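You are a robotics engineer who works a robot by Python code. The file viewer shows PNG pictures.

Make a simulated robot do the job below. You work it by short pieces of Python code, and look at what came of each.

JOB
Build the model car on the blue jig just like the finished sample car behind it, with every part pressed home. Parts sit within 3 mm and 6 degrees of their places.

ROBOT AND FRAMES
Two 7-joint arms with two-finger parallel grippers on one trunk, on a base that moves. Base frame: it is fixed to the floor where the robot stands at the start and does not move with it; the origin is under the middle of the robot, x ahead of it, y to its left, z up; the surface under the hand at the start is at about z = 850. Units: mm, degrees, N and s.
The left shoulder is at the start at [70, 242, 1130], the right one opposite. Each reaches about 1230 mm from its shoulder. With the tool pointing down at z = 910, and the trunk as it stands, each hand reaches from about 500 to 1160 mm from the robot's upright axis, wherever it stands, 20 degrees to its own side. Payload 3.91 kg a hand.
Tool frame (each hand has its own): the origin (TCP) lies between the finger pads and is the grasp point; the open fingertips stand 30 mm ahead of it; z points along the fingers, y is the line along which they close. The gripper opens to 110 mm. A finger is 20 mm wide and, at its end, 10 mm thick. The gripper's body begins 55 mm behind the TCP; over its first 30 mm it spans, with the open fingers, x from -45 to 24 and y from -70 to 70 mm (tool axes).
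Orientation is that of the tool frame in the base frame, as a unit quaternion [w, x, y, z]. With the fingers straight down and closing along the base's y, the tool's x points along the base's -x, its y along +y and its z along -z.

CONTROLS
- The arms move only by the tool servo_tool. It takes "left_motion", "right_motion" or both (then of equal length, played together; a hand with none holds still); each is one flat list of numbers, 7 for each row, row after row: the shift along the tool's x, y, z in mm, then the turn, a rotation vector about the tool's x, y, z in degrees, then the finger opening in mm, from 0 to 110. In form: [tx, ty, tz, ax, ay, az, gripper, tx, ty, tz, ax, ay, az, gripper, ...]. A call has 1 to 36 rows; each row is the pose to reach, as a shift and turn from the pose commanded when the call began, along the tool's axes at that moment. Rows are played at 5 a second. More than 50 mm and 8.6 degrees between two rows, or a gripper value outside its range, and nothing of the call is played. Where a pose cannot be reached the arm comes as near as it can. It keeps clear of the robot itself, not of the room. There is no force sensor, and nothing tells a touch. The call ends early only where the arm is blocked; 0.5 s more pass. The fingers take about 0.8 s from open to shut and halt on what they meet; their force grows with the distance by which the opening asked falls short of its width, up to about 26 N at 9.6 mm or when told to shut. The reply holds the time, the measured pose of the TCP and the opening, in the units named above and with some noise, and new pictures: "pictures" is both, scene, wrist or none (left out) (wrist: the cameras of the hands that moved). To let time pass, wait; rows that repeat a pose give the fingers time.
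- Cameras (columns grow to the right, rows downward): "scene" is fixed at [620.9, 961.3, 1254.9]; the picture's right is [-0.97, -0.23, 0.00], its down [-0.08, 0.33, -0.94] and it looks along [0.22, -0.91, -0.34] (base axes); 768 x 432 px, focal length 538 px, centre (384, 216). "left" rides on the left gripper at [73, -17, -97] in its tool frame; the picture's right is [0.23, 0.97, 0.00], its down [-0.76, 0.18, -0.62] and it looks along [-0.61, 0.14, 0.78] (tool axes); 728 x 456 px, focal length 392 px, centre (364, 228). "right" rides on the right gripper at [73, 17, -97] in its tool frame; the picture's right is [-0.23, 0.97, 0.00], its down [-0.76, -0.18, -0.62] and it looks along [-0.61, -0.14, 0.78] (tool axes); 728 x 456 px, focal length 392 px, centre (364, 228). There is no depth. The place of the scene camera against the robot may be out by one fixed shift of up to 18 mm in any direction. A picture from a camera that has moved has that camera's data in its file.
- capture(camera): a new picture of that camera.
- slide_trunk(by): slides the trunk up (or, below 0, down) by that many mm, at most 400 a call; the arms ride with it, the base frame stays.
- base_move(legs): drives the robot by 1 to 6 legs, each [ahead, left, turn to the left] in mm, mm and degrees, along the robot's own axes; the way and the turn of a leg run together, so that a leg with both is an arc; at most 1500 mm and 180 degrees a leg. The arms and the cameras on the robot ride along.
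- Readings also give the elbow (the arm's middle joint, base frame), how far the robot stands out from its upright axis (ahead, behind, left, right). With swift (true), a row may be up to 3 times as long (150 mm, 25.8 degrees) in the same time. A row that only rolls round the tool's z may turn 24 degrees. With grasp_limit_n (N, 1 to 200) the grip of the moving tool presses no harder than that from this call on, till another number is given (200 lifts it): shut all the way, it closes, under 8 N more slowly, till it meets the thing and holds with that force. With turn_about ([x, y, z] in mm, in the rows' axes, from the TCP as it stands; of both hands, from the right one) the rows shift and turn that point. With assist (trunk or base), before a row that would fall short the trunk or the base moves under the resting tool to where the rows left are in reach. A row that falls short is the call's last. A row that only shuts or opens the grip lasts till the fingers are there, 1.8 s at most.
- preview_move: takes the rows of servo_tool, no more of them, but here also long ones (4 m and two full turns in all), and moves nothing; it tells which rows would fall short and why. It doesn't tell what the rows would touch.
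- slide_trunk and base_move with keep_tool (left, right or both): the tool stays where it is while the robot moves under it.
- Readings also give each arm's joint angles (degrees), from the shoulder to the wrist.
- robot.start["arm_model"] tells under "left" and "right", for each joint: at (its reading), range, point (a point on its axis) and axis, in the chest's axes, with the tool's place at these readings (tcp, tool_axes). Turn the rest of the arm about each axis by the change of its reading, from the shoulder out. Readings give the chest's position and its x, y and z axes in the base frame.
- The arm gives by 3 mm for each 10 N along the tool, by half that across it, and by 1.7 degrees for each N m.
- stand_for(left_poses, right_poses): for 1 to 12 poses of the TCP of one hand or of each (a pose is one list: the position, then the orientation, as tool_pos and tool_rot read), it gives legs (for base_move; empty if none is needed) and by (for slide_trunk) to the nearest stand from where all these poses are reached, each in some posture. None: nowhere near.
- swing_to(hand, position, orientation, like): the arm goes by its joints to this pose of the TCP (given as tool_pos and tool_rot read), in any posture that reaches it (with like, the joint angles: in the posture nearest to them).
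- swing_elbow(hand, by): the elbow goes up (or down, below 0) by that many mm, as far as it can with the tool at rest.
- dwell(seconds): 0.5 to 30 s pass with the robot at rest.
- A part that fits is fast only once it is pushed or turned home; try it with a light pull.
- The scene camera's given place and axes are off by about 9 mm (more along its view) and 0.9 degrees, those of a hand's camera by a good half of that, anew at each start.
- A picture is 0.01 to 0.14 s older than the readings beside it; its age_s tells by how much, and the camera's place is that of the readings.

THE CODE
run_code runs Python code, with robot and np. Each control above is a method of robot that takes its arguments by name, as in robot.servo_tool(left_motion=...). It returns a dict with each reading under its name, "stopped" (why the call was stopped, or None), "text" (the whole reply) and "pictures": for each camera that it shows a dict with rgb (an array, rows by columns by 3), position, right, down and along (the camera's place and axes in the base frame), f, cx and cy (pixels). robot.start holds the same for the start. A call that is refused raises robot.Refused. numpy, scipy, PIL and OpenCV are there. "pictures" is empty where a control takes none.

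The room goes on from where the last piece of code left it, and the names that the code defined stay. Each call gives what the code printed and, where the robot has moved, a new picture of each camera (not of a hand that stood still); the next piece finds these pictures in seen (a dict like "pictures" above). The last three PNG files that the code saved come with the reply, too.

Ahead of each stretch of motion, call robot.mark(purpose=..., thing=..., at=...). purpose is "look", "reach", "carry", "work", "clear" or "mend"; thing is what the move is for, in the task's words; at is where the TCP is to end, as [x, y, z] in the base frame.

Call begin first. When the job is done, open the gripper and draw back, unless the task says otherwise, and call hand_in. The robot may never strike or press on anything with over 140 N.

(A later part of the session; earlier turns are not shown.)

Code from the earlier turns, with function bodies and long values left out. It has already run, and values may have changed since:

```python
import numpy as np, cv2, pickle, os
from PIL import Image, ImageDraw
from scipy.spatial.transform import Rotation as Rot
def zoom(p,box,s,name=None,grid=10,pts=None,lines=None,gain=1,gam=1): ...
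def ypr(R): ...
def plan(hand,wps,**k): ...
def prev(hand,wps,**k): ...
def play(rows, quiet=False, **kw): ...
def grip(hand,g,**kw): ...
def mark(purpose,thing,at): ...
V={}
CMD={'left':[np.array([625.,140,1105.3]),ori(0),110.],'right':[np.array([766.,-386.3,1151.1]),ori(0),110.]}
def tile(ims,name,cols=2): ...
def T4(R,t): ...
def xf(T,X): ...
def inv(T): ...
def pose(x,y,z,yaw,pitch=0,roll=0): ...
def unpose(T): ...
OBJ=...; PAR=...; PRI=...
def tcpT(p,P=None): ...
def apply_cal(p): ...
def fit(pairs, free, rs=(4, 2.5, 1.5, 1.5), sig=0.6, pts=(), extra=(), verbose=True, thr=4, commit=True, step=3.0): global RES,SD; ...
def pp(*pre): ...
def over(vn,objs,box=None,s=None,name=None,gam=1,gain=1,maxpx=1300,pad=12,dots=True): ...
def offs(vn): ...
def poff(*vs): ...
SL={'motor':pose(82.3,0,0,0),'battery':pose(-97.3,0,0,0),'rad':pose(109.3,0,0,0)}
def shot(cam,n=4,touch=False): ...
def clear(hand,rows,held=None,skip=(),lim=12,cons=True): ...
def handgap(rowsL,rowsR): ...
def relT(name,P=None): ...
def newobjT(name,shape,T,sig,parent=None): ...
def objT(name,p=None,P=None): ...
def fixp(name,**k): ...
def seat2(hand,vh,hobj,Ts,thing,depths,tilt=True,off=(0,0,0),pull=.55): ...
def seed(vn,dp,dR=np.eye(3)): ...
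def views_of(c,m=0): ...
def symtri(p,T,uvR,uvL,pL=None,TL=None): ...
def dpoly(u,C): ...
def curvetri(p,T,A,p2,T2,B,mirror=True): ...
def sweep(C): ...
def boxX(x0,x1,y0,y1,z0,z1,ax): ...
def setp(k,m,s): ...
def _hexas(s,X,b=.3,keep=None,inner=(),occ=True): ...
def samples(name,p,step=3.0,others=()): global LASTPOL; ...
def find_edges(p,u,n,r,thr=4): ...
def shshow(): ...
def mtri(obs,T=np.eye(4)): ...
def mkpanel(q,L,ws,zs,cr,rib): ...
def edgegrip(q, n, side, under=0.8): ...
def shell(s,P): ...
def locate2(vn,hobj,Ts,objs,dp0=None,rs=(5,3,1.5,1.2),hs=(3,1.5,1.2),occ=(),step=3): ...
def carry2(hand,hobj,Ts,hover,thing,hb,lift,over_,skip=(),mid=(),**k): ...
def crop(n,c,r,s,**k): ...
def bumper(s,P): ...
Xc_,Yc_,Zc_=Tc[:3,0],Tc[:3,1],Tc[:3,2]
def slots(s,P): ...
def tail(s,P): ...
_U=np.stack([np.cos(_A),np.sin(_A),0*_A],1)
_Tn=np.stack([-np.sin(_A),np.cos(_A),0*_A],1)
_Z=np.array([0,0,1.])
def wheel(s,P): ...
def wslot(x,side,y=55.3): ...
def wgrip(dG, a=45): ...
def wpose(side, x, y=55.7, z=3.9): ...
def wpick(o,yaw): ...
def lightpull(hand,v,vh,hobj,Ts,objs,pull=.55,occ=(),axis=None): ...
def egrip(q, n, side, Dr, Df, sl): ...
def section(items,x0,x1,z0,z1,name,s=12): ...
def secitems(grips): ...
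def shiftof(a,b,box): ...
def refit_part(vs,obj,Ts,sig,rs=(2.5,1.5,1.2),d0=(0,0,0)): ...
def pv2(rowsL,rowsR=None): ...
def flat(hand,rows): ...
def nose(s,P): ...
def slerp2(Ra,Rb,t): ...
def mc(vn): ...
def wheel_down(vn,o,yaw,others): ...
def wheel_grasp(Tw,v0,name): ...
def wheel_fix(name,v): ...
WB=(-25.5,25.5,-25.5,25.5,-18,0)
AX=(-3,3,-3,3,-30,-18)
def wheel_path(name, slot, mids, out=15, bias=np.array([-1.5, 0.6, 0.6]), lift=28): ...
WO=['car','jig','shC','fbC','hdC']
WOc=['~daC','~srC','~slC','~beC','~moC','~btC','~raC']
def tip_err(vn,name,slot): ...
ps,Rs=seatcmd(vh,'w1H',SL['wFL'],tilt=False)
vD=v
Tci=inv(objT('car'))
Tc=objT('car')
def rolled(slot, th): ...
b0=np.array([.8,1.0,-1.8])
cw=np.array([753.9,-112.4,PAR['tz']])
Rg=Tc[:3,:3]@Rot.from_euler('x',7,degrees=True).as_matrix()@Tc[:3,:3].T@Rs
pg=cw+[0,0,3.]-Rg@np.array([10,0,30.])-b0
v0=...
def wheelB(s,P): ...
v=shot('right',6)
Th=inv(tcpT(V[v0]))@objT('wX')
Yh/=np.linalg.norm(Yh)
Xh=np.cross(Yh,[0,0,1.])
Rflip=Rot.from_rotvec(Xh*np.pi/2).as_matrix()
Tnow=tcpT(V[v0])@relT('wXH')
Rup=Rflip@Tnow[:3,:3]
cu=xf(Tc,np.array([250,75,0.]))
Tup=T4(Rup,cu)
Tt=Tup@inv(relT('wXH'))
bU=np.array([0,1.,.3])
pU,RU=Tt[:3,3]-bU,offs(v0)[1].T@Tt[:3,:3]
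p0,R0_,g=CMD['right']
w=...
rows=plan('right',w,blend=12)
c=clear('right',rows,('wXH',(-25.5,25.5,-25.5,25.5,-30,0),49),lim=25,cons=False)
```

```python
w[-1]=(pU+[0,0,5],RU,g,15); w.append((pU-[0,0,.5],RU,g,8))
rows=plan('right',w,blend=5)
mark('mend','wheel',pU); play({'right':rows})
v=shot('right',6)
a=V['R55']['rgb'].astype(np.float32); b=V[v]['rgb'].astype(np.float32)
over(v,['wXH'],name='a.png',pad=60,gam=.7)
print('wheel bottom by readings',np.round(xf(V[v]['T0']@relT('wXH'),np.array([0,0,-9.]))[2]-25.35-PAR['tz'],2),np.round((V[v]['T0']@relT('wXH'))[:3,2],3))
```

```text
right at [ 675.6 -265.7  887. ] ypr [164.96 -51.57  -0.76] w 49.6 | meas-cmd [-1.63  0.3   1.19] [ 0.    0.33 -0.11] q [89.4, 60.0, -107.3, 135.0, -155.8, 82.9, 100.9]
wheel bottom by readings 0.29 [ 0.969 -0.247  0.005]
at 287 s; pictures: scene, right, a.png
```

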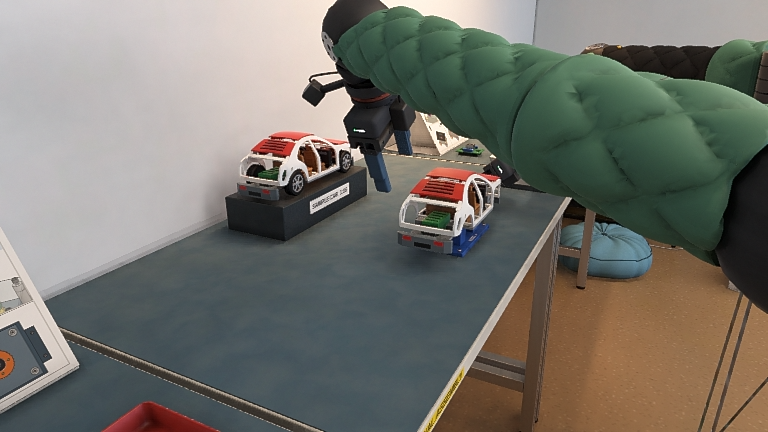

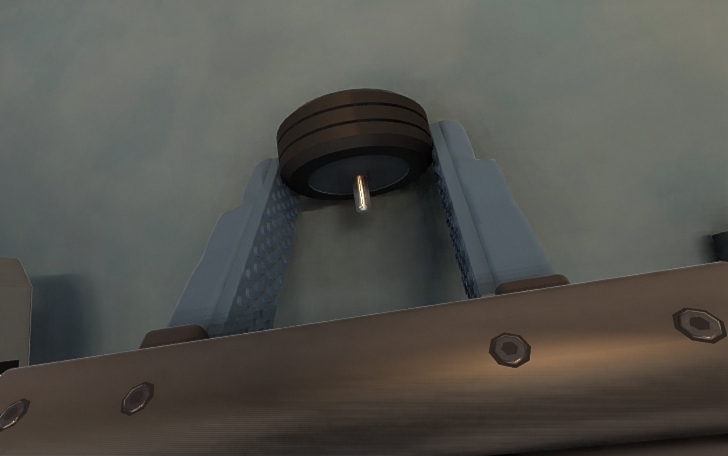

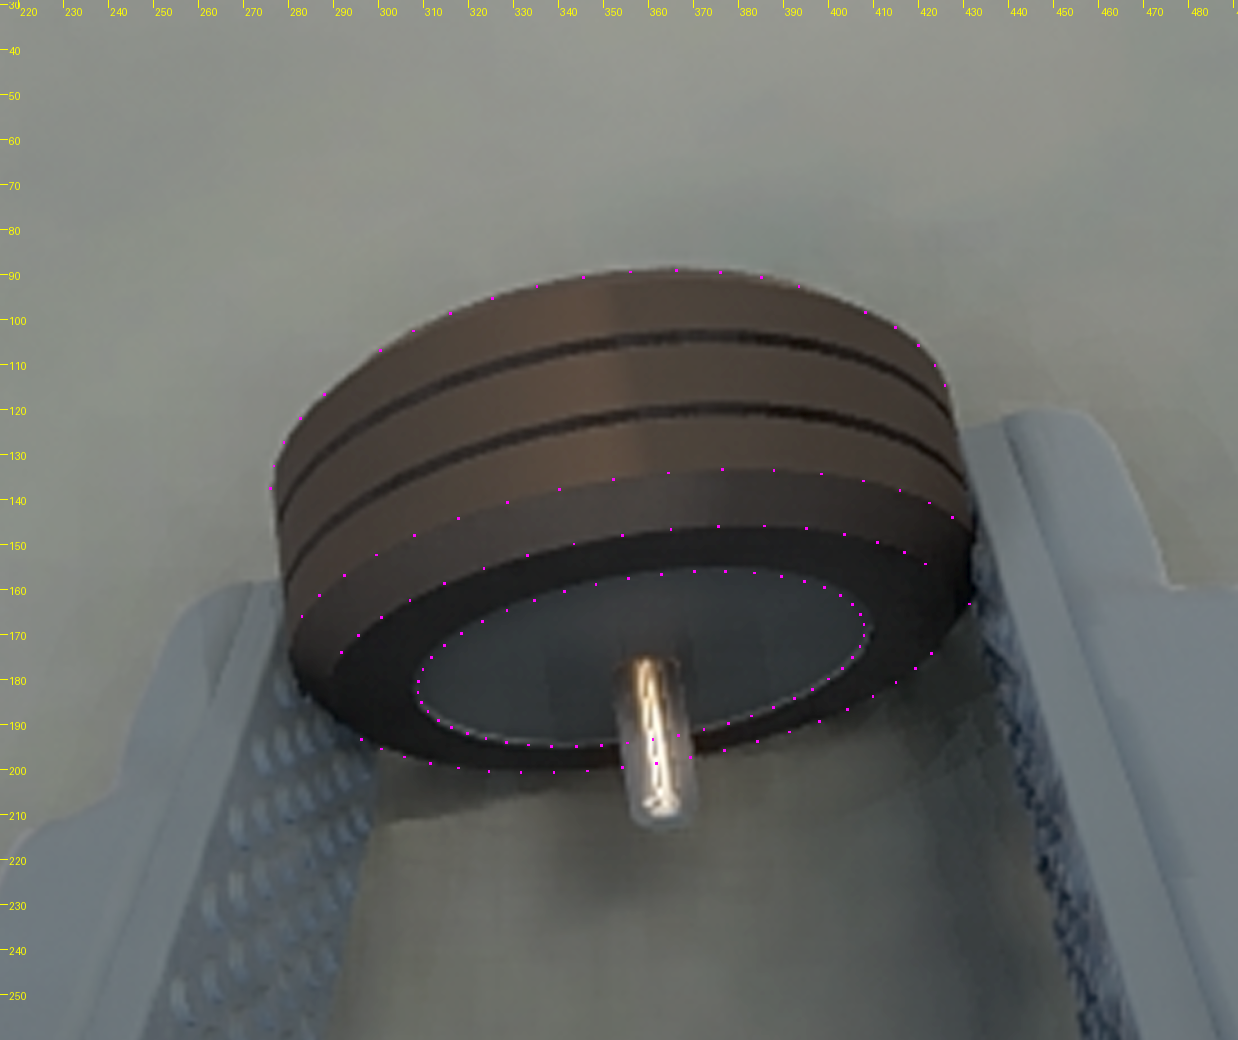

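```python
p0,R0_,g=CMD['right']
Tw0=T4(R0_,p0+[0,0,.4])@relT('wXH')          # wheel in the commanded frame
zf=Tw0[:3,2]; xh=R0_[:,1]-zf*(R0_[:,1]@zf); xh/=np.linalg.norm(xh); Tw0=T4(np.c_[xh,np.cross(zf,xh),zf],Tw0[:3,3])
GW5=wgrip(5.0); Tg=Tw0@GW5; print(np.round(ypr(Tg[:3,:3]),1))
cm=xf(Tw0,np.array([0,0,-7.]))
pt0=R0_.T@(cm-p0); pt1=Tg[:3,:3].T@(cm-Tg[:3,3]); print(np.round(pt0,1),np.round(pt1,1))
rows=[(p0+[0,0,.4],R0_,57)]
N=13
for i in range(1,N+1):
    t=i/N; t=t+0.06*np.sin(2*np.pi*t)*-0.6; Ri=slerp2(R0_,Tg[:3,:3],t); pt=pt0*(1-t)+pt1*t-np.array([0,0,6*np.sin(np.pi*t)])
    rows.append((cm-Ri@pt-Xc_*0*t,Ri,57))
print(max(np.degrees(Rot.from_matrix(a[1].T@b[1]).magnitude()) for a,b in zip(rows,rows[1:])))
r=robot.preview_move(right_motion=flat('right',rows)); print(r['text'][:300])
c=clear('right',rows,lim=25,cons=False)
```

```text
[166.3  44.6  -0.8]
[ 7.9 -0.2 28.4] [-11.4  -0.   31.4]
9.087284310011864
every row is in reach
clearance (14 rows): {('fingers', 'table'): (11.2, 0)}
at 287 s; pictures: scene
```

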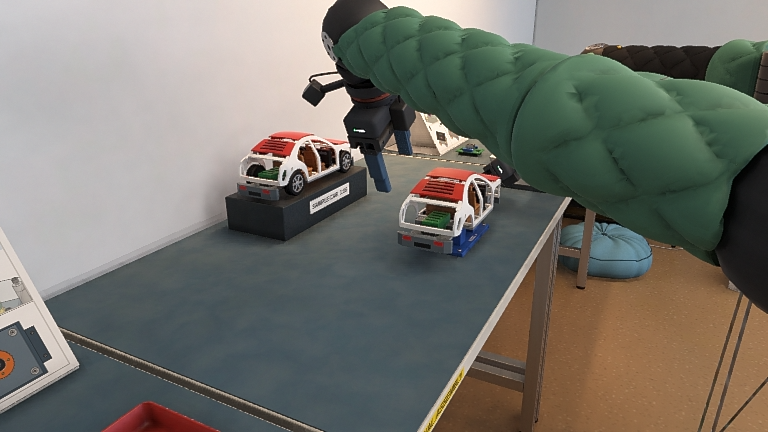

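```python
rows=[(p0+[0,0,.4],R0_,57)]
N=14
for i in range(1,N+1):
    t=i/N; t=t-0.033*np.sin(2*np.pi*t); Ri=slerp2(R0_,Tg[:3,:3],t); pt=pt0*(1-t)+pt1*t-np.array([0,0,6*np.sin(np.pi*t)])
    rows.append((cm-Ri@pt,Ri,57))
print(max(np.degrees(Rot.from_matrix(a[1].T@b[1]).magnitude()) for a,b in zip(rows,rows[1:])))
mark('mend','wheel',Tg[:3,3])
play({'right':rows[:1]}); vO=shot('right',3); print('shift on opening',shiftof(V[v]['rgb'].astype(np.float32),V[vO]['rgb'].astype(np.float32),(290,85,420,215)))
play({'right':rows[1:]})
v0=shot('right',6)
Image.fromarray(V[v0]['rgb'].astype(np.uint8)).resize((1456,912),Image.LANCZOS).save('a.png')
```

```text
8.275873290662792
right at [ 675.3 -265.2  887. ] ypr [164.79 -51.56  -0.84] w 57.5 | meas-cmd [-1.93  0.8   0.79] [ 0.05  0.33 -0.21] q [89.4, 60.0, -107.2, 135.0, -155.7, 82.9, 100.8]
shift on opening [ 8.99 -2.03]
right at [ 731.6 -279.2  889. ] ypr [165.83  44.96  -0.6 ] w 57.5 | meas-cmd [-1.29  0.81  0.15] [-0.04  0.37 -0.37] q [89.1, 47.8, -99.6, 90.1, -53.1, 104.0, 58.0]
at 292 s; pictures: scene, right, a.png
```

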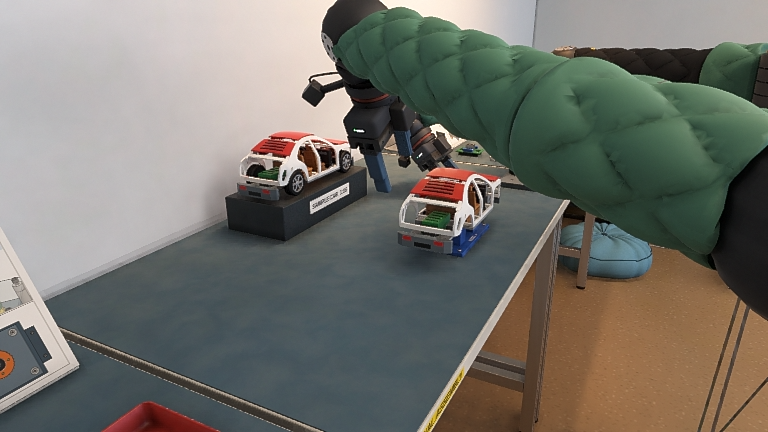

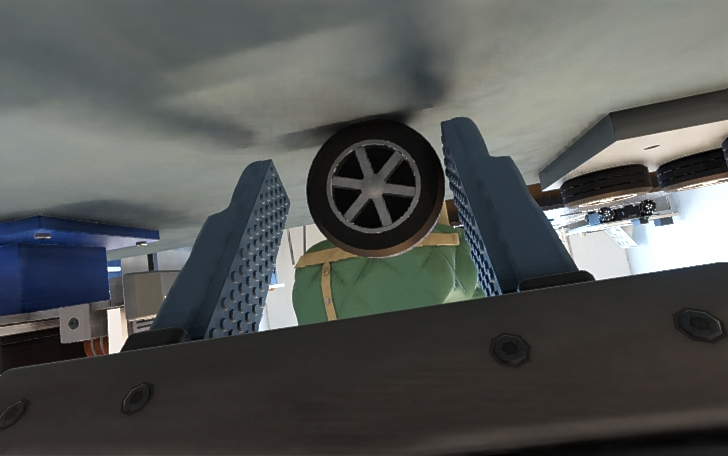

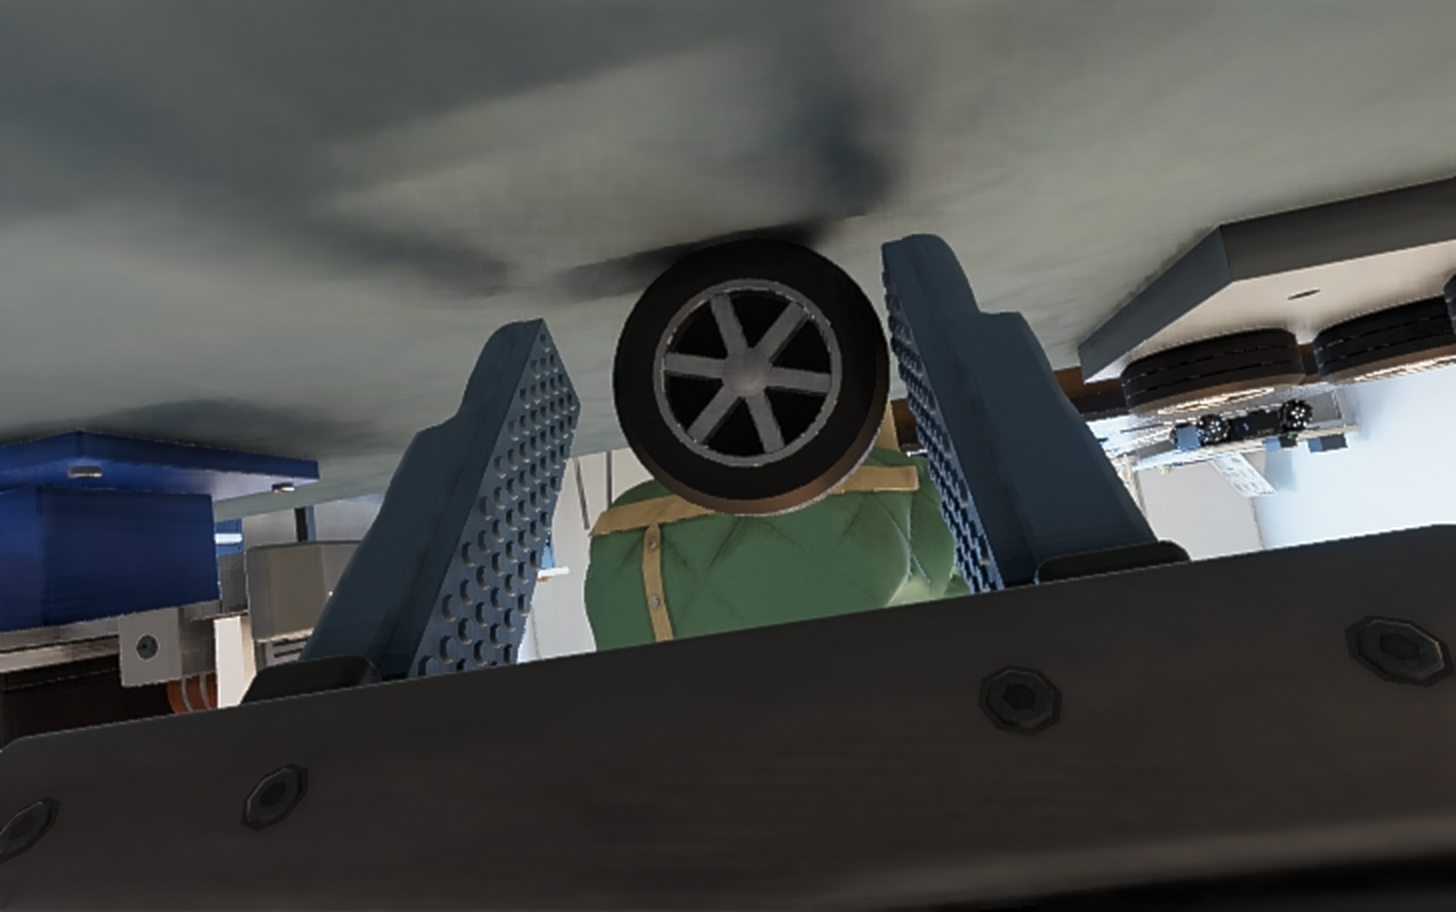

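```python
best=None
for a0 in (-16,16):
    newobjT('tmp',wheel,inv(GW5)@pose(3.3,0,0,a0),(2,2,2,3,3,3),'tool'); OBJ['tmp']['fat']=0
    fit({v0:['tmp']},['tmp.'],rs=(4,2.5,1.5,1.2),step=2); print(a0,np.round(unpose(GW5@relT('tmp')),2))
    over(v0,['tmp'],name='a.png' if a0<0 else 'b.png',pad=20,gam=.7,maxpx=700)
```

```text
R58/tmp 157/157 0.14
-16 [  2.74  -0.3   -2.33 -19.26   0.78   1.69]
R58/tmp 119/158 0.18
16 [ 2.76 -0.27 -2.23 17.97 -0.2   1.41]
at 292 s; pictures: a.png, b.png
```

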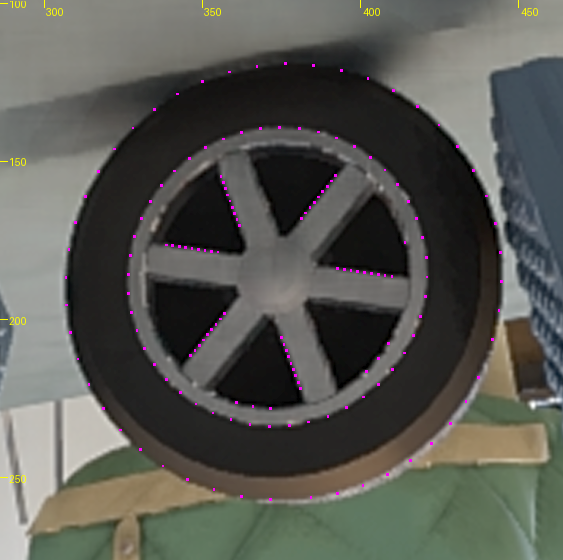

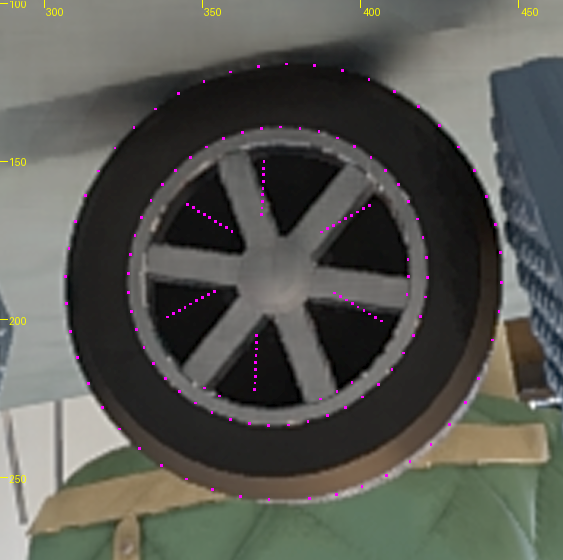

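```python
p0,R0_,g=CMD['right']
Twc=T4(R0_,p0)@inv(GW5)@pose(2.74+2.5,-.3,-2.1,0)
Tg=Twc@pose(0,0,0,-13)@GW5; print(np.round(ypr(Tg[:3,:3]),1))
rows=[(p0*.5+Tg[:3,3]*.5,slerp2(R0_,Tg[:3,:3],.5),57),(Tg[:3,3],Tg[:3,:3],57)]
c=clear('right',rows,lim=25,cons=False)
mark('mend','wheel',Tg[:3,3]); play({'right':rows})
grip('right',0,grasp_limit_n=200); v=shot('right',6)
newobjT('w1H',wheel,inv(GW5)@pose(0,0,0,-3),(2,2,2,3,3,3),'tool'); OBJ['w1H']['fat']=0
fit({v:['w1H']},['w1H.'],rs=(4,2.5,1.5,1.2),step=2); print(np.round(unpose(GW5@relT('w1H')),2))
over(v,['w1H'],name='a.png',pad=30,gam=.7,maxpx=900)
```

```text
[153.7  43.3  17.2]
clearance (2 rows): {('fingers', 'table'): (4.4, 1)}
right at [ 728.1 -281.5  889.3] ypr [152.89  43.57  17.83] w 57.5 | meas-cmd [-2.25 -0.01  0.55] [-0.27  0.44 -0.38] q [93.0, 44.8, -105.8, 89.4, -54.6, 108.4, 65.5]
right at [ 730.3 -280.1  889.3] ypr [153.15  43.35  17.66] w 49.3 | meas-cmd [-0.05  1.39  0.55] [-0.26  0.2  -0.24] q [93.0, 44.8, -105.7, 89.5, -54.7, 108.4, 65.5]
R59/w1H 161/166 0.20
[-0.22  0.57 -1.24 -4.52  1.37  1.21]
at 294 s; pictures: scene, right, a.png
```

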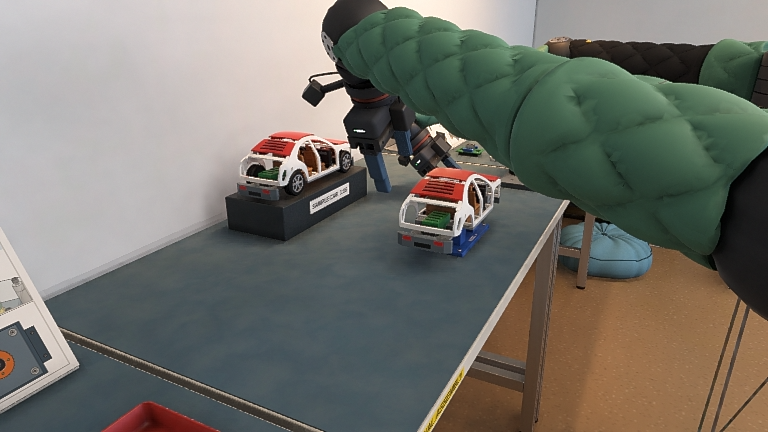

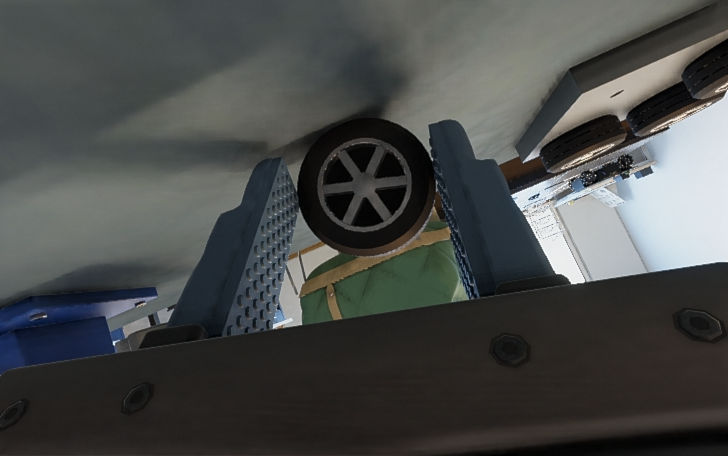

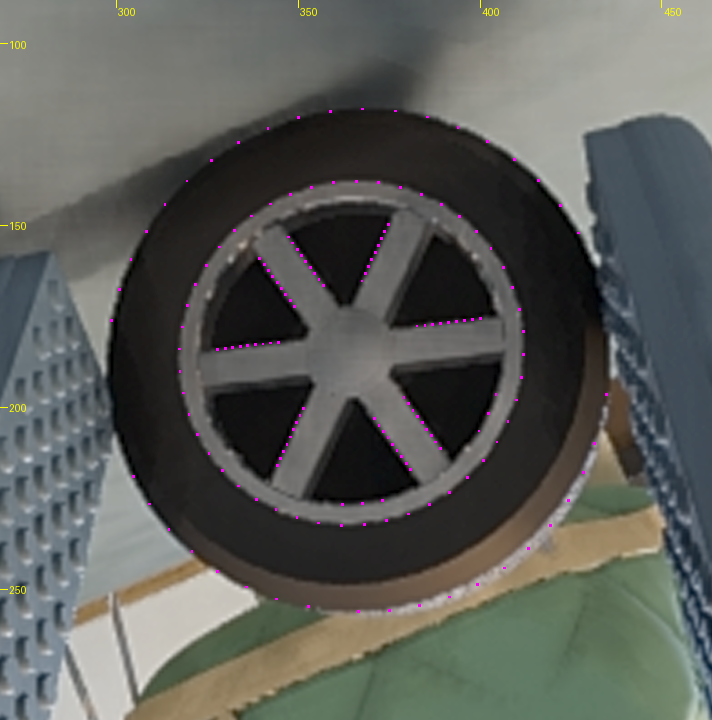

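```python
vg=v
def freefit(n,z=0,a=0,sig=10):
    newobjT('tmp',wheel,inv(GW5)@pose(0,0,z,a),(3,3,3,sig,sig,sig),'tool'); OBJ['tmp']['fat']=0
    fit({n:['tmp']},['tmp.'],rs=(3,2,1.5,1.2,1.2),step=1,verbose=False); T=GW5@relT('tmp'); return T
for n,z,a in (('R48',2,0),('R49',2,0),('R50',2,0),('R51',2,0),('R52',2,0),('R59',-1.2,-4.5)):
    T=freefit(n,z,a); print(n,np.round(T[:3,3],2),'normal tilt',np.round(np.degrees(T[:2,2]),2),'spin',np.round(np.degrees(np.arctan2(T[1,0],T[0,0])),1))
ims=[zoom(V[n],(290,108,445,268),4.2,gam=.6) for n in ('R50','R59')]; tile(ims,'a.png',cols=2)
```

```text
R48 [-0.17 -0.91  2.36] normal tilt [ 0.21 -1.49] spin 0.1
R49 [-0.05 -0.63  2.31] normal tilt [ 0.19 -1.64] spin 0.2
R50 [-0.05 -0.45  2.34] normal tilt [ 0.03 -0.56] spin 0.3
R51 [-0.07 -0.43  2.26] normal tilt [ 0.12 -0.57] spin 0.3
R52 [-0.08 -0.42  2.22] normal tilt [ 0.22 -0.67] spin 0.4
R59 [-0.17  0.46 -0.87] normal tilt [ 1.   -0.75] spin -4.6
at 294 s; pictures: a.png
```

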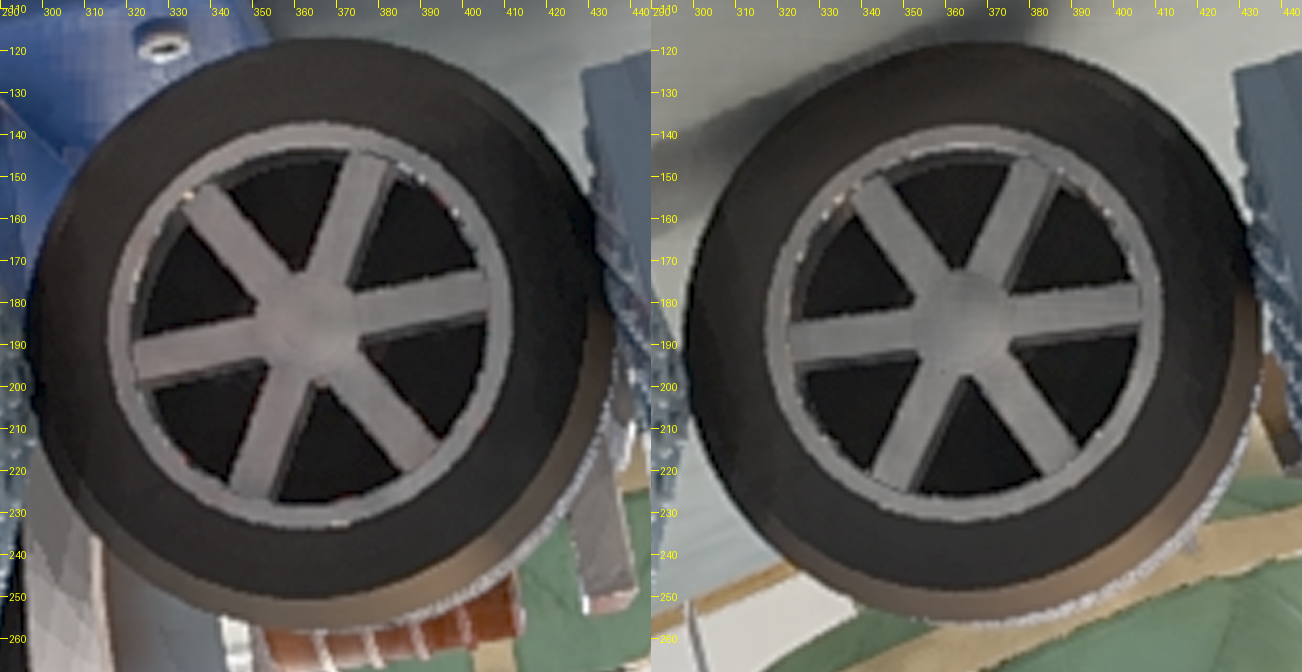

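```python
def set_inhand(name,v,tilt,spin,z):
    Rn=Rot.from_rotvec(np.radians([-tilt[1],tilt[0],0])).as_matrix()@Rot.from_euler('z',spin,degrees=True).as_matrix()
    newobjT(name,wheel,inv(GW5)@T4(Rn,[0,0,z]),(1,1,1,.02,.02,.02),'tool'); OBJ[name]['fat']=0
    fit({v:[name]},[name+'.'],rs=(2.5,1.5,1.2),step=1); T=GW5@relT(name); print('in hand',np.round(T[:3,3],2),'depth',round(5+T[2,3],2),'tip',np.round(xf(T,np.array([0,0,-29.6])),2))
newobjT('w0H',wheel,inv(GW5)@pose(-.07,-.4,2.25,0),(1,1,1,.02,.02,.02),'tool')
set_inhand('w1H',vg,(.6,-.1),-4.6,-.9)
for n in ('R58','R59'): seed(n,*[mc(n)[0]+[0,-1.2,-.8],Rot.from_rotvec(mc(n)[1],degrees=True).as_matrix()])
SV={n:WO+['~w0H']+WOc for n in('R50','R51','R52')}; SV.update({n:WO+['~wX']+WOc for n in('R53','R54')})
keepM={k:(PAR[k],PRI[k]) for k in PAR if k.split('.')[0] in('ch','jg','jig','shC')}
for k,s in (('shC.z',.6),('shC.x',.2),('ch.t',.4),('ch.hz',.4),('ch.hf',.25),('ch.hr',.25),('ch.hh',.3),('ch.hs',.2),('ch.hrr',.2),('jg.t',.4),('jg.sh',2),('jg.bx',.3),('jg.h',.3),('jg.x0',.3),('jg.x1',.3)): PRI[k]=(PAR[k],s)
fr=['shC.z','shC.x','ch.t','ch.hz','ch.hf','ch.hr','ch.hh','ch.hs','ch.hrr','jg.t','jg.sh','jg.bx','jg.h','jg.x0','jg.x1']
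fit(SV,fr+['v_%s.'%n for n in SV],rs=(2.5,2,1.5,1.2),step=2)
print({k:(round(keepM[k][0],2),round(PAR[k],2)) for k in fr}); poff(*SV)
over('R53',WO,name='a.png',box=(0,80,480,360),gam=.7)
```

```text
R59/w1H 242/243 0.22
in hand [-0.14  0.41 -0.6 ] depth 4.4 tip [ -0.45   0.46 -30.2 ]
R50/car 99/106 0.22 | R50/jig 162/167 0.14 | R50/shC 239/297 0.17 | R50/fbC 3/3 0.48 | R51/car 82/84 0.24 | R51/jig 189/192 0.13 | R51/shC 318/350 0.19 | R51/fbC 10/10 0.88 | R51/hdC 18/40 0.43 | R52/car 78/79 0.22 | R52/jig 188/194 0.15 | R52/shC 311/345 0.18 | R52/fbC 12/13 0.91 | R52/hdC 16/36 0.71 | R53/car 218/230 0.24 | R53/jig 216/220 0.15 | R53/shC 347/406 0.21 | R53/hdC 27/60 0.34 | R54/car 150/156 0.25 | R54/jig 155/164 0.09 | R54/shC 34/47 0.18 | R54/fbC 1/1 0.18
{'shC.z': (0.0, np.float64(0.88)), 'shC.x': (-1.5, np.float64(-0.65)), 'ch.t': (np.float64(4.03), np.float64(4.25)), 'ch.hz': (np.float64(3.88), np.float64(4.72)), 'ch.hf': (np.float64(90.02), np.float64(90.05)), 'ch.hr': (np.float64(-93.74), np.float64(-93.16)), 'ch.hh': (np.float64(13.81), np.float64(13.87)), 'ch.hs': (np.float64(8.98), np.float64(9.01)), 'ch.hrr': (np.float64(2.77), np.float64(2.8)), 'jg.t': (np.float64(7.71), np.float64(6.77)), 'jg.sh': (np.float64(0.08), np.float64(1.54)), 'jg.bx': (np.float64(79.93), np.float64(80.2)), 'jg.h': (np.float64(47.46), np.float64(47.32)), 'jg.x0': (np.float64(21.67), np.float64(21.85)), 'jg.x1': (np.float64(49.2), np.float64(49.0))}
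R50 true-cmd [ 0.83  1.79 -0.19] [-0.16 -0.22 -0.15]
R51 true-cmd [ 0.9   2.09 -0.41] [-0.44  0.05 -0.21]
R52 true-cmd [ 0.43  3.42 -0.41] [-0.35 -0.03 -0.38]
R53 true-cmd [-0.12  0.18 -1.07] [ 0.05  0.11 -0.31]
R54 true-cmd [ 0.32  0.18 -0.34] [-0.39  0.15 -0.23]
at 294 s; pictures: a.png
```

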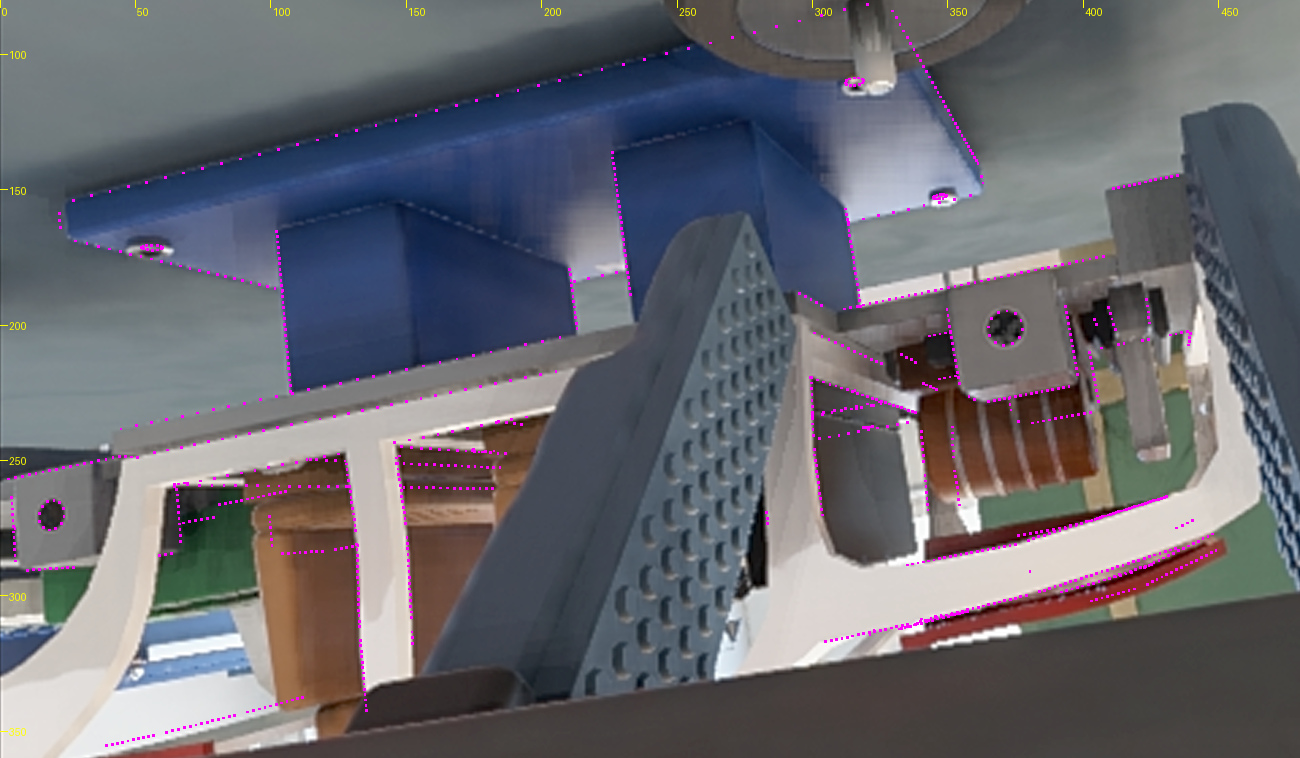

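```python
for k in ('shC.x','shC.z','shC.y'): PRI[k]=(PAR[k],1.5)
for k in ('shC.b','shC.c','shC.a'): PRI[k]=(0,.5)
shk={k:PAR[k] for k in PAR if k.startswith('shC.')}
def shellfit(vs,objs,name='shC'):
    kp={k:PAR[k] for k in PAR if k.startswith(name+'.') or any(k.startswith('v_%s.'%n) for n in vs)}
    fit({n:objs for n in vs},[name+'.']+['v_%s.'%n for n in vs],rs=(2.5,2,1.5,1.2),step=2.5); pp(name+'.')
    for k in kp: PAR[k]=kp[k]
    for n in vs: apply_cal(V[n])
IN=['srC','slC','beC','btC','moC','raC','daC','coC']
shellfit(['R38','R39'],['shC','car']+IN)
shellfit(['L63','L64','L65'],['shC','car','~hdH','~hdC']+IN)
shellfit(['L70','L71','L75','L76'],['shC','car','hdC','~lvH','~lvC']+IN)
shellfit(['L80','L81','L91'],['shC','car','~hdC','~lvC','~rfH','~rfC']+IN)
pp('sam.','shS.','plS.','srS.','beS.'); print({k:PRI[k] for k in PAR if k.startswith('shS.') or k.startswith('plS.')})
ims=[crop('R2',xf(objT('sam'),np.array([-30,-55.5,1.])),14,620),crop('R50',xf(Tc,np.array([-30,55.5,1.])),14,620),crop('R1',xf(objT('sam'),np.array([30,-55.5,1.])),14,620),crop('R54',xf(Tc,np.array([50,55.5,1.])),14,620)]
tile(ims,'a.png',cols=2)
```

```text
R38/shC 1362/1460 0.17 | R38/car 179/186 0.36 | R38/srC 55/59 0.22 | R38/slC 73/77 0.51 | R38/beC 144/157 0.42 | R38/btC 32/35 0.15 | R38/moC 36/43 0.32 | R38/raC 121/127 0.19 | R38/daC 92/97 0.40 | R38/coC 30/33 0.87 | R39/shC 1362/1461 0.17 | R39/car 176/187 0.33 | R39/srC 56/59 0.21 | R39/slC 73/77 0.46 | R39/beC 143/157 0.41 | R39/btC 30/35 0.13 | R39/moC 39/43 0.38 | R39/raC 122/127 0.22 | R39/daC 90/97 0.42 | R39/coC 29/33 0.86
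shC. x=-1.43(0.02) y=-0.14(0.03) z=0.02(0.03) a=0.06(0.01) b=0.09(0.02) c=-0.05(0.05)
L63/shC 642/710 0.23 | L63/car 8/8 0.36 | L63/srC 78/90 0.24 | L63/slC 66/74 0.27 | L63/beC 68/70 0.33 | L63/btC 6/6 0.36 | L63/daC 57/61 0.51 | L63/coC 29/33 0.16 | L64/shC 641/836 0.27 | L64/car 25/26 0.43 | L64/srC 97/99 0.35 | L64/slC 59/60 0.22 | L64/beC 35/37 0.45 | L64/raC 2/20 0.97 | L64/daC 52/53 0.40 | L64/coC 31/36 0.11 | L65/shC 656/844 0.29 | L65/car 23/26 0.38 | L65/srC 81/87 0.35 | L65/slC 61/63 0.21 | L65/beC 34/35 0.48 | L65/raC 6/39 0.75 | L65/daC 52/52 0.42 | L65/coC 35/36 0.18
shC. x=-1.44(0.04) y=0.37(0.05) z=0.49(0.06) a=0.07(0.03) b=-0.19(0.04) c=0.04(0.05)
L70/shC 511/630 0.33 | L70/car 115/127 0.44 | L70/hdC 201/201 0.23 | L70/srC 24/25 0.21 | L70/slC 40/46 0.30 | L70/beC 36/37 0.18 | L70/btC 54/56 0.52 | L70/moC 2/2 0.57 | L70/raC 12/13 0.83 | L70/daC 84/90 0.53 | L70/coC 13/13 0.32 | L71/shC 477/641 0.26 | L71/car 140/161 0.51 | L71/hdC 205/210 0.29 | L71/srC 32/33 0.37 | L71/slC 50/54 0.18 | L71/beC 36/36 0.17 | L71/btC 55/57 0.40 | L71/moC 2/2 0.38 | L71/raC 39/41 0.31 | L71/daC 107/119 0.71 | L71/coC 12/12 0.45 | L75/shC 520/741 0.28 | L75/car 147/179 0.44 | L75/hdC 205/209 0.25 | L75/srC 39/41 0.33 | L75/slC 47/53 0.31 | L75/beC 36/38 0.16 | L75/btC 60/62 0.36 | L75/moC 2/2 0.55 | L75/raC 39/40 0.49 | L75/daC 103/112 0.64 | L75/coC 11/11 0.23 | L76/shC 524/741 0.27 | L76/car 146/180 0.39 | L76/hdC 204/208 0.25 | L76/srC 41/41 0.30 | L76/slC 48/54 0.20 | L76/beC 36/38 0.15 | L76/btC 60/61 0.49 | L76/moC 2/2 0.28 | L76/raC 39/40 0.56 | L76/daC 101/111 0.67 | L76/coC 11/11 0.21
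shC. x=-0.31(0.06) y=-0.29(0.03) z=-0.58(0.04) a=0.40(0.02) b=0.64(0.03) c=-0.09(0.03)
L80/shC 730/790 0.17 | L80/car 88/90 0.36 | L80/slC 47/49 0.17 | L80/beC 41/41 0.12 | L80/btC 6/8 0.21 | L80/moC 25/29 0.53 | L80/daC 111/116 0.34 | L80/coC 16/16 0.44 | L81/shC 795/899 0.20 | L81/car 94/101 0.27 | L81/slC 55/61 0.23 | L81/beC 45/46 0.17 | L81/btC 6/7 0.09 | L81/moC 29/35 0.58 | L81/daC 116/119 0.34 | L81/coC 15/16 0.32 | L91/shC 209/292 0.31 | L91/car 125/141 0.39 | L91/srC 1/1 0.95 | L91/slC 22/25 0.63 | L91/beC 2/2 0.55 | L91/btC 16/16 0.53 | L91/raC 26/28 0.66 | L91/daC 22/23 0.65 | L91/coC 2/2 0.65
shC. x=-1.80(0.03) y=0.31(0.04) z=1.00(0.07) a=0.12(0.02) b=0.05(0.04) c=-0.18(0.07)
sam. x=4.70(0.00) y=0.30(0.00) z=91.00(0.00) a=0.00(0.00) b=0.00(0.00) c=0.00(0.00)
shS. x=-1.69(0.00) y=0.00(0.00) z=0.00(0.00) a=0.00(0.00) b=0.00(0.00) c=0.00(0.00)
plS. x=0.00(0.00) y=0.00(0.00) z=0.00(0.00) a=0.00(0.00) b=0.00(0.00) c=0.00(0.00)
srS. x=11.43(0.00) y=-24.00(0.00) z=0.00(0.00) a=0.00(0.00) b=0.00(0.00) c=0.00(0.00)
beS. x=-35.95(0.00) y=0.00(0.00) z=0.00(0.00) a=0.00(0.00) b=0.00(0.00) c=0.00(0.00)
{'plS.x': (0.0, 0.001), 'plS.y': (0.0, 0.001), 'plS.z': (0.0, 0.001), 'plS.a': (0.0, 0.001), 'plS.b': (0.0, 0.001), 'plS.c': (0.0, 0.001), 'shS.x': (-1.72, 0.5), 'shS.y': (0.0, 0.1), 'shS.z': (0.0, 0.1), 'shS.a': (0.0, 0.05), 'shS.b': (0.0, 0.05), 'shS.c': (0.0, 0.05)}
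at 294 s; pictures: a.png
```

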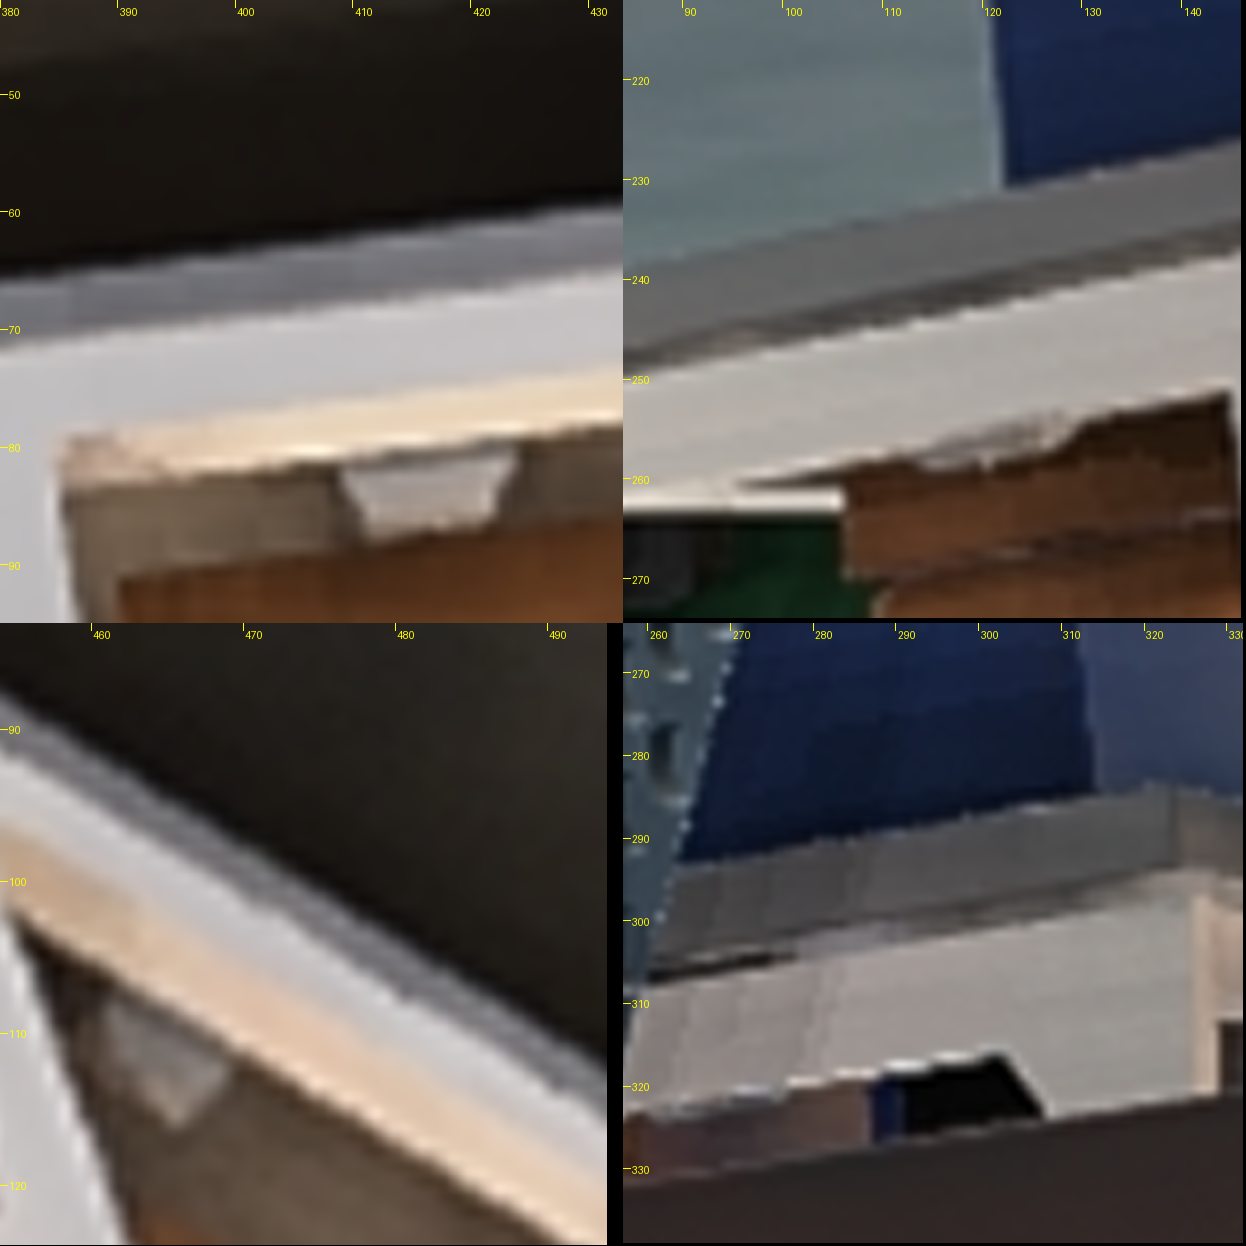

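```python
for k in ('wFL','wRL','wFR','wRR'): SL[k][2,3]=4.7
for k in ('wFL','wFR'): SL[k][0,3]=90.05
for k in ('wRL','wRR'): SL[k][0,3]=-93.55
PAR['ch.hr']=-93.45
for n in ('R50','R51','R52'): print(n,np.round(tip_err(n,'w0H','wFL'),2))
def wtarget(name,slot,th):
    # tool pose with the hand rolled th degrees toward the nose and the wheel's axle on the hub's axis
    Tt=Tc@rolled(slot,th)@GW5; Tw=Tt@relT(name); S=Tc@SL[slot]; n=S[:3,2]
    dR=Rot.from_rotvec(np.cross(Tw[:3,2],n)).as_matrix(); R=dR@Tt[:3,:3]
    p=S[:3,3]-R@relT(name)[:3,3]; Te=inv(S)@T4(R,p)@relT(name)
    return p,R,n,(np.degrees(np.arctan2(Te[1,0],Te[0,0]))+30)%60-30
def wheel_path2(name,slot,th,mids,out=20,bias=np.array([0,1.,-.3]),lift=28,hb=WB,sw=35):
    p,RT,n,sp=wtarget(name,slot,th); pT=p-bias; print('spoke error',round(sp,1))
    p0,R0_,g=CMD['right']
    w=[(p0+[0,0,lift],R0_,g,25)]+[(xf(Tc,np.array(m,float))-bias,slerp2(R0_,RT,t),g) for m,t in mids]+[(pT+n*sw,RT,g,25),(pT+n*out,RT,g,15)]
    pv=prev('right',w,blend=12); print(pv,np.round(xf(Tci,p),1),np.round(ypr(RT),1)); rows=plan('right',w,blend=12)
    dense=[]
    for a,b in zip(rows,rows[1:]): dense+=[a,((a[0]+b[0])/2,slerp2(a[1],b[1],.5),g)]
    dense=[(r[0]+bias,r[1],r[2]) for r in dense+[rows[-1]]]
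    k=[r for r in dense if np.linalg.norm(r[0]-p0)>min(24,lift-2)]
    c=clear('right',k,(name,(-21,21,-21,21,-18,0),49),lim=25,cons=False)
    clear('right',[r for r in k if np.linalg.norm((r[0]-p)-n*((r[0]-p)@n))>12],(name,AX,49),lim=12,cons=False)
    print('hand gap',np.round(min(handgap([tuple(CMD['left'])]*len(rows),rows))))
    for r in rows: print(np.round(xf(Tci@T4(r[1],r[0]+bias),relT(name)[:3,3])).tolist(),end=' ')
    return rows,pT,RT,n
rows,pT,RT,nW=wheel_path2('w1H','wFL',61.5,[((205,112,18),.55),((150,114,14),.97)],lift=14)
```

```text
R50 [-1.73  1.64 -7.38]
R51 [  0.39  -0.41 -20.27]
R52 [  0.34  -0.36 -23.04]
spoke error -3.1
(14, 'every row is in reach') [102.7  79.6  11.7] [-152.5   19.3  -68.6]
clearance (26 rows): {('fingers', 'table'): (19.3, 0), ('held', 'table'): (12.6, 0), ('held', 'car'): (0.6, 25), ('camera', 'pedestal'): (0.1, 21), ('camera', 'sample'): (16.3, 21), ('fingers', 'car'): (13.8, 25)}
clearance (21 rows): {('held', 'car'): (3.1, 19), ('camera', 'pedestal'): (0.4, 20)}
hand gap 306.0
[255.0, 72.0, -18.0] [246.0, 75.0, -11.0] [234.0, 78.0, -7.0] [224.0, 81.0, -4.0] [213.0, 84.0, -0.0] [201.0, 87.0, 3.0] [188.0, 88.0, 5.0] [174.0, 89.0, 5.0] [159.0, 89.0, 6.0] [143.0, 90.0, 6.0] [125.0, 90.0, 6.0] [101.0, 91.0, 5.0] [90.0, 83.0, 5.0] [90.0, 76.0, 5.0]
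at 294 s; pictures: scene
```

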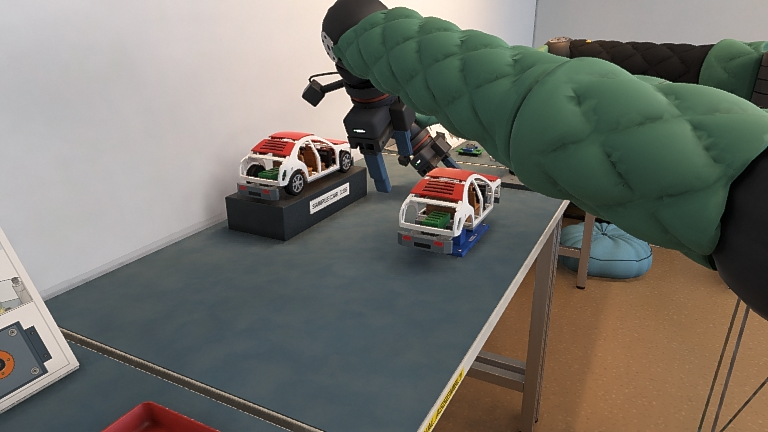

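```python
rows,pT,RT,nW=wheel_path2('w1H','wFL',61.5,[((215,107,18),.55),((165,110,14),.97),((122,110,12),1.)],lift=14,sw=27,out=20)
# the nose tapers: real side at the front post is y=52.5
tips=[xf(Tci@T4(r[1],r[0]+[0,1,-.3])@relT('w1H'),np.array([0,0,-29.6])) for r in rows]; print(); print(np.round(tips[-7:],1))
```

```text
spoke error -3.1
(13, 'every row is in reach') [102.7  79.6  11.7] [-152.5   19.3  -68.6]
clearance (24 rows): {('fingers', 'table'): (19.0, 0), ('held', 'table'): (12.3, 0), ('held', 'car'): (0.6, 23), ('camera', 'pedestal'): (4.9, 19), ('fingers', 'car'): (13.8, 23), ('camera', 'sample'): (23.9, 20)}
clearance (21 rows): {('held', 'car'): (-3.2, 20), ('camera', 'pedestal'): (4.9, 19)}
hand gap 306.0
[255.0, 72.0, -19.0] [248.0, 74.0, -12.0] [238.0, 76.0, -7.0] [228.0, 78.0, -4.0] [219.0, 81.0, 0.0] [208.0, 83.0, 3.0] [197.0, 84.0, 5.0] [184.0, 84.0, 5.0] [170.0, 85.0, 6.0] [151.0, 86.0, 6.0] [120.0, 86.0, 5.0] [92.0, 82.0, 5.0] [90.0, 76.0, 5.0] 
[[196.9  54.1   5. ]
 [183.5  54.8   5.3]
 [169.6  55.6   5.8]
 [150.9  56.4   6.1]
 [119.6  56.5   5.3]
 [ 91.7  52.2   4.7]
 [ 90.   46.1   4.7]]
at 294 s; pictures: scene
```

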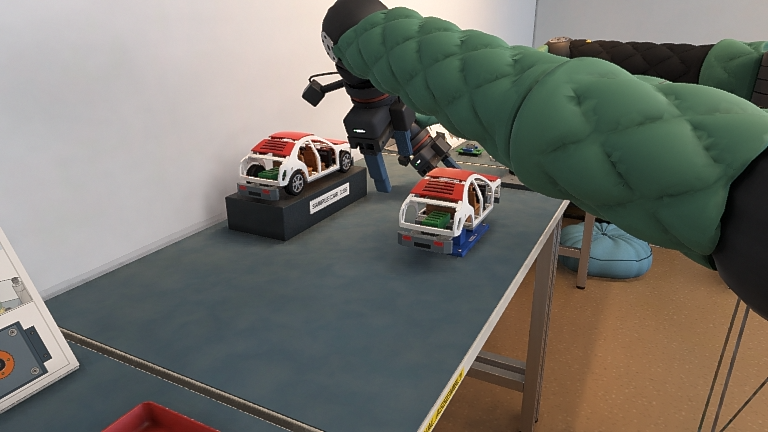

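```python
mark('carry','wheel',pT); play({'right':rows}); vh=shot('right',6)
def wlocate(vn,name,slot,objs,dp=None,rs=(5,3,2,1.5,1.2),extra=()):
    if dp is None: seed(vn,mc(vn)[0]+[0,-1,-.6],Rot.from_rotvec(mc(vn)[1],degrees=True).as_matrix())
    else: seed(vn,*dp)
    fit({vn:list(objs)+['~'+name]+WOc+list(extra)},['v_'+vn+'.'],rs=rs,step=2); poff(vn)
    S=inv(Tc@SL[slot])@tcpT(V[vn])@relT(name); C=Tc[:3,:3].T@(Tc@SL[slot])[:3,:3]
    f=C@S[:3,3]; t=C@xf(S,np.array([0,0,-29.6])); print('face-slot (car XYZ)',np.round(f,2),'tip X,Z',np.round(t[[0,2]],2)); return f,t
WO=['car','jig','shC']
f,t=wlocate(vh,'w1H','wFL',WO,extra=['~hdC','~fbC','~rfC'])
print('in-hand shift',shiftof(V[vg]['rgb'].astype(np.float32),V[vh]['rgb'].astype(np.float32),(324,146,406,228)))
over(vh,WO+['w1H'],name='a.png',box=(0,0,560,380),gam=.7)
```

```text
right at [ 768.1 -136.6  912.7] ypr [-152.59   19.57  -68.55] w 49.3 | meas-cmd [-1.88  0.89 -0.64] [-0.14  0.27 -0.06] q [75.3, 44.5, -84.1, 87.3, -30.1, 80.7, 18.7]
R60/car 33/39 0.13 | R60/jig 110/116 0.22 | R60/shC 527/653 0.24
R60 true-cmd [-0.6  -0.96 -0.76] [-0.14  0.28 -0.04]
face-slot (car XYZ) [ 2.06 19.87 -0.41] tip X,Z [ 2.04 -0.29]
in-hand shift [-0.05  0.05]
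at 297 s; pictures: scene, right, a.png
```

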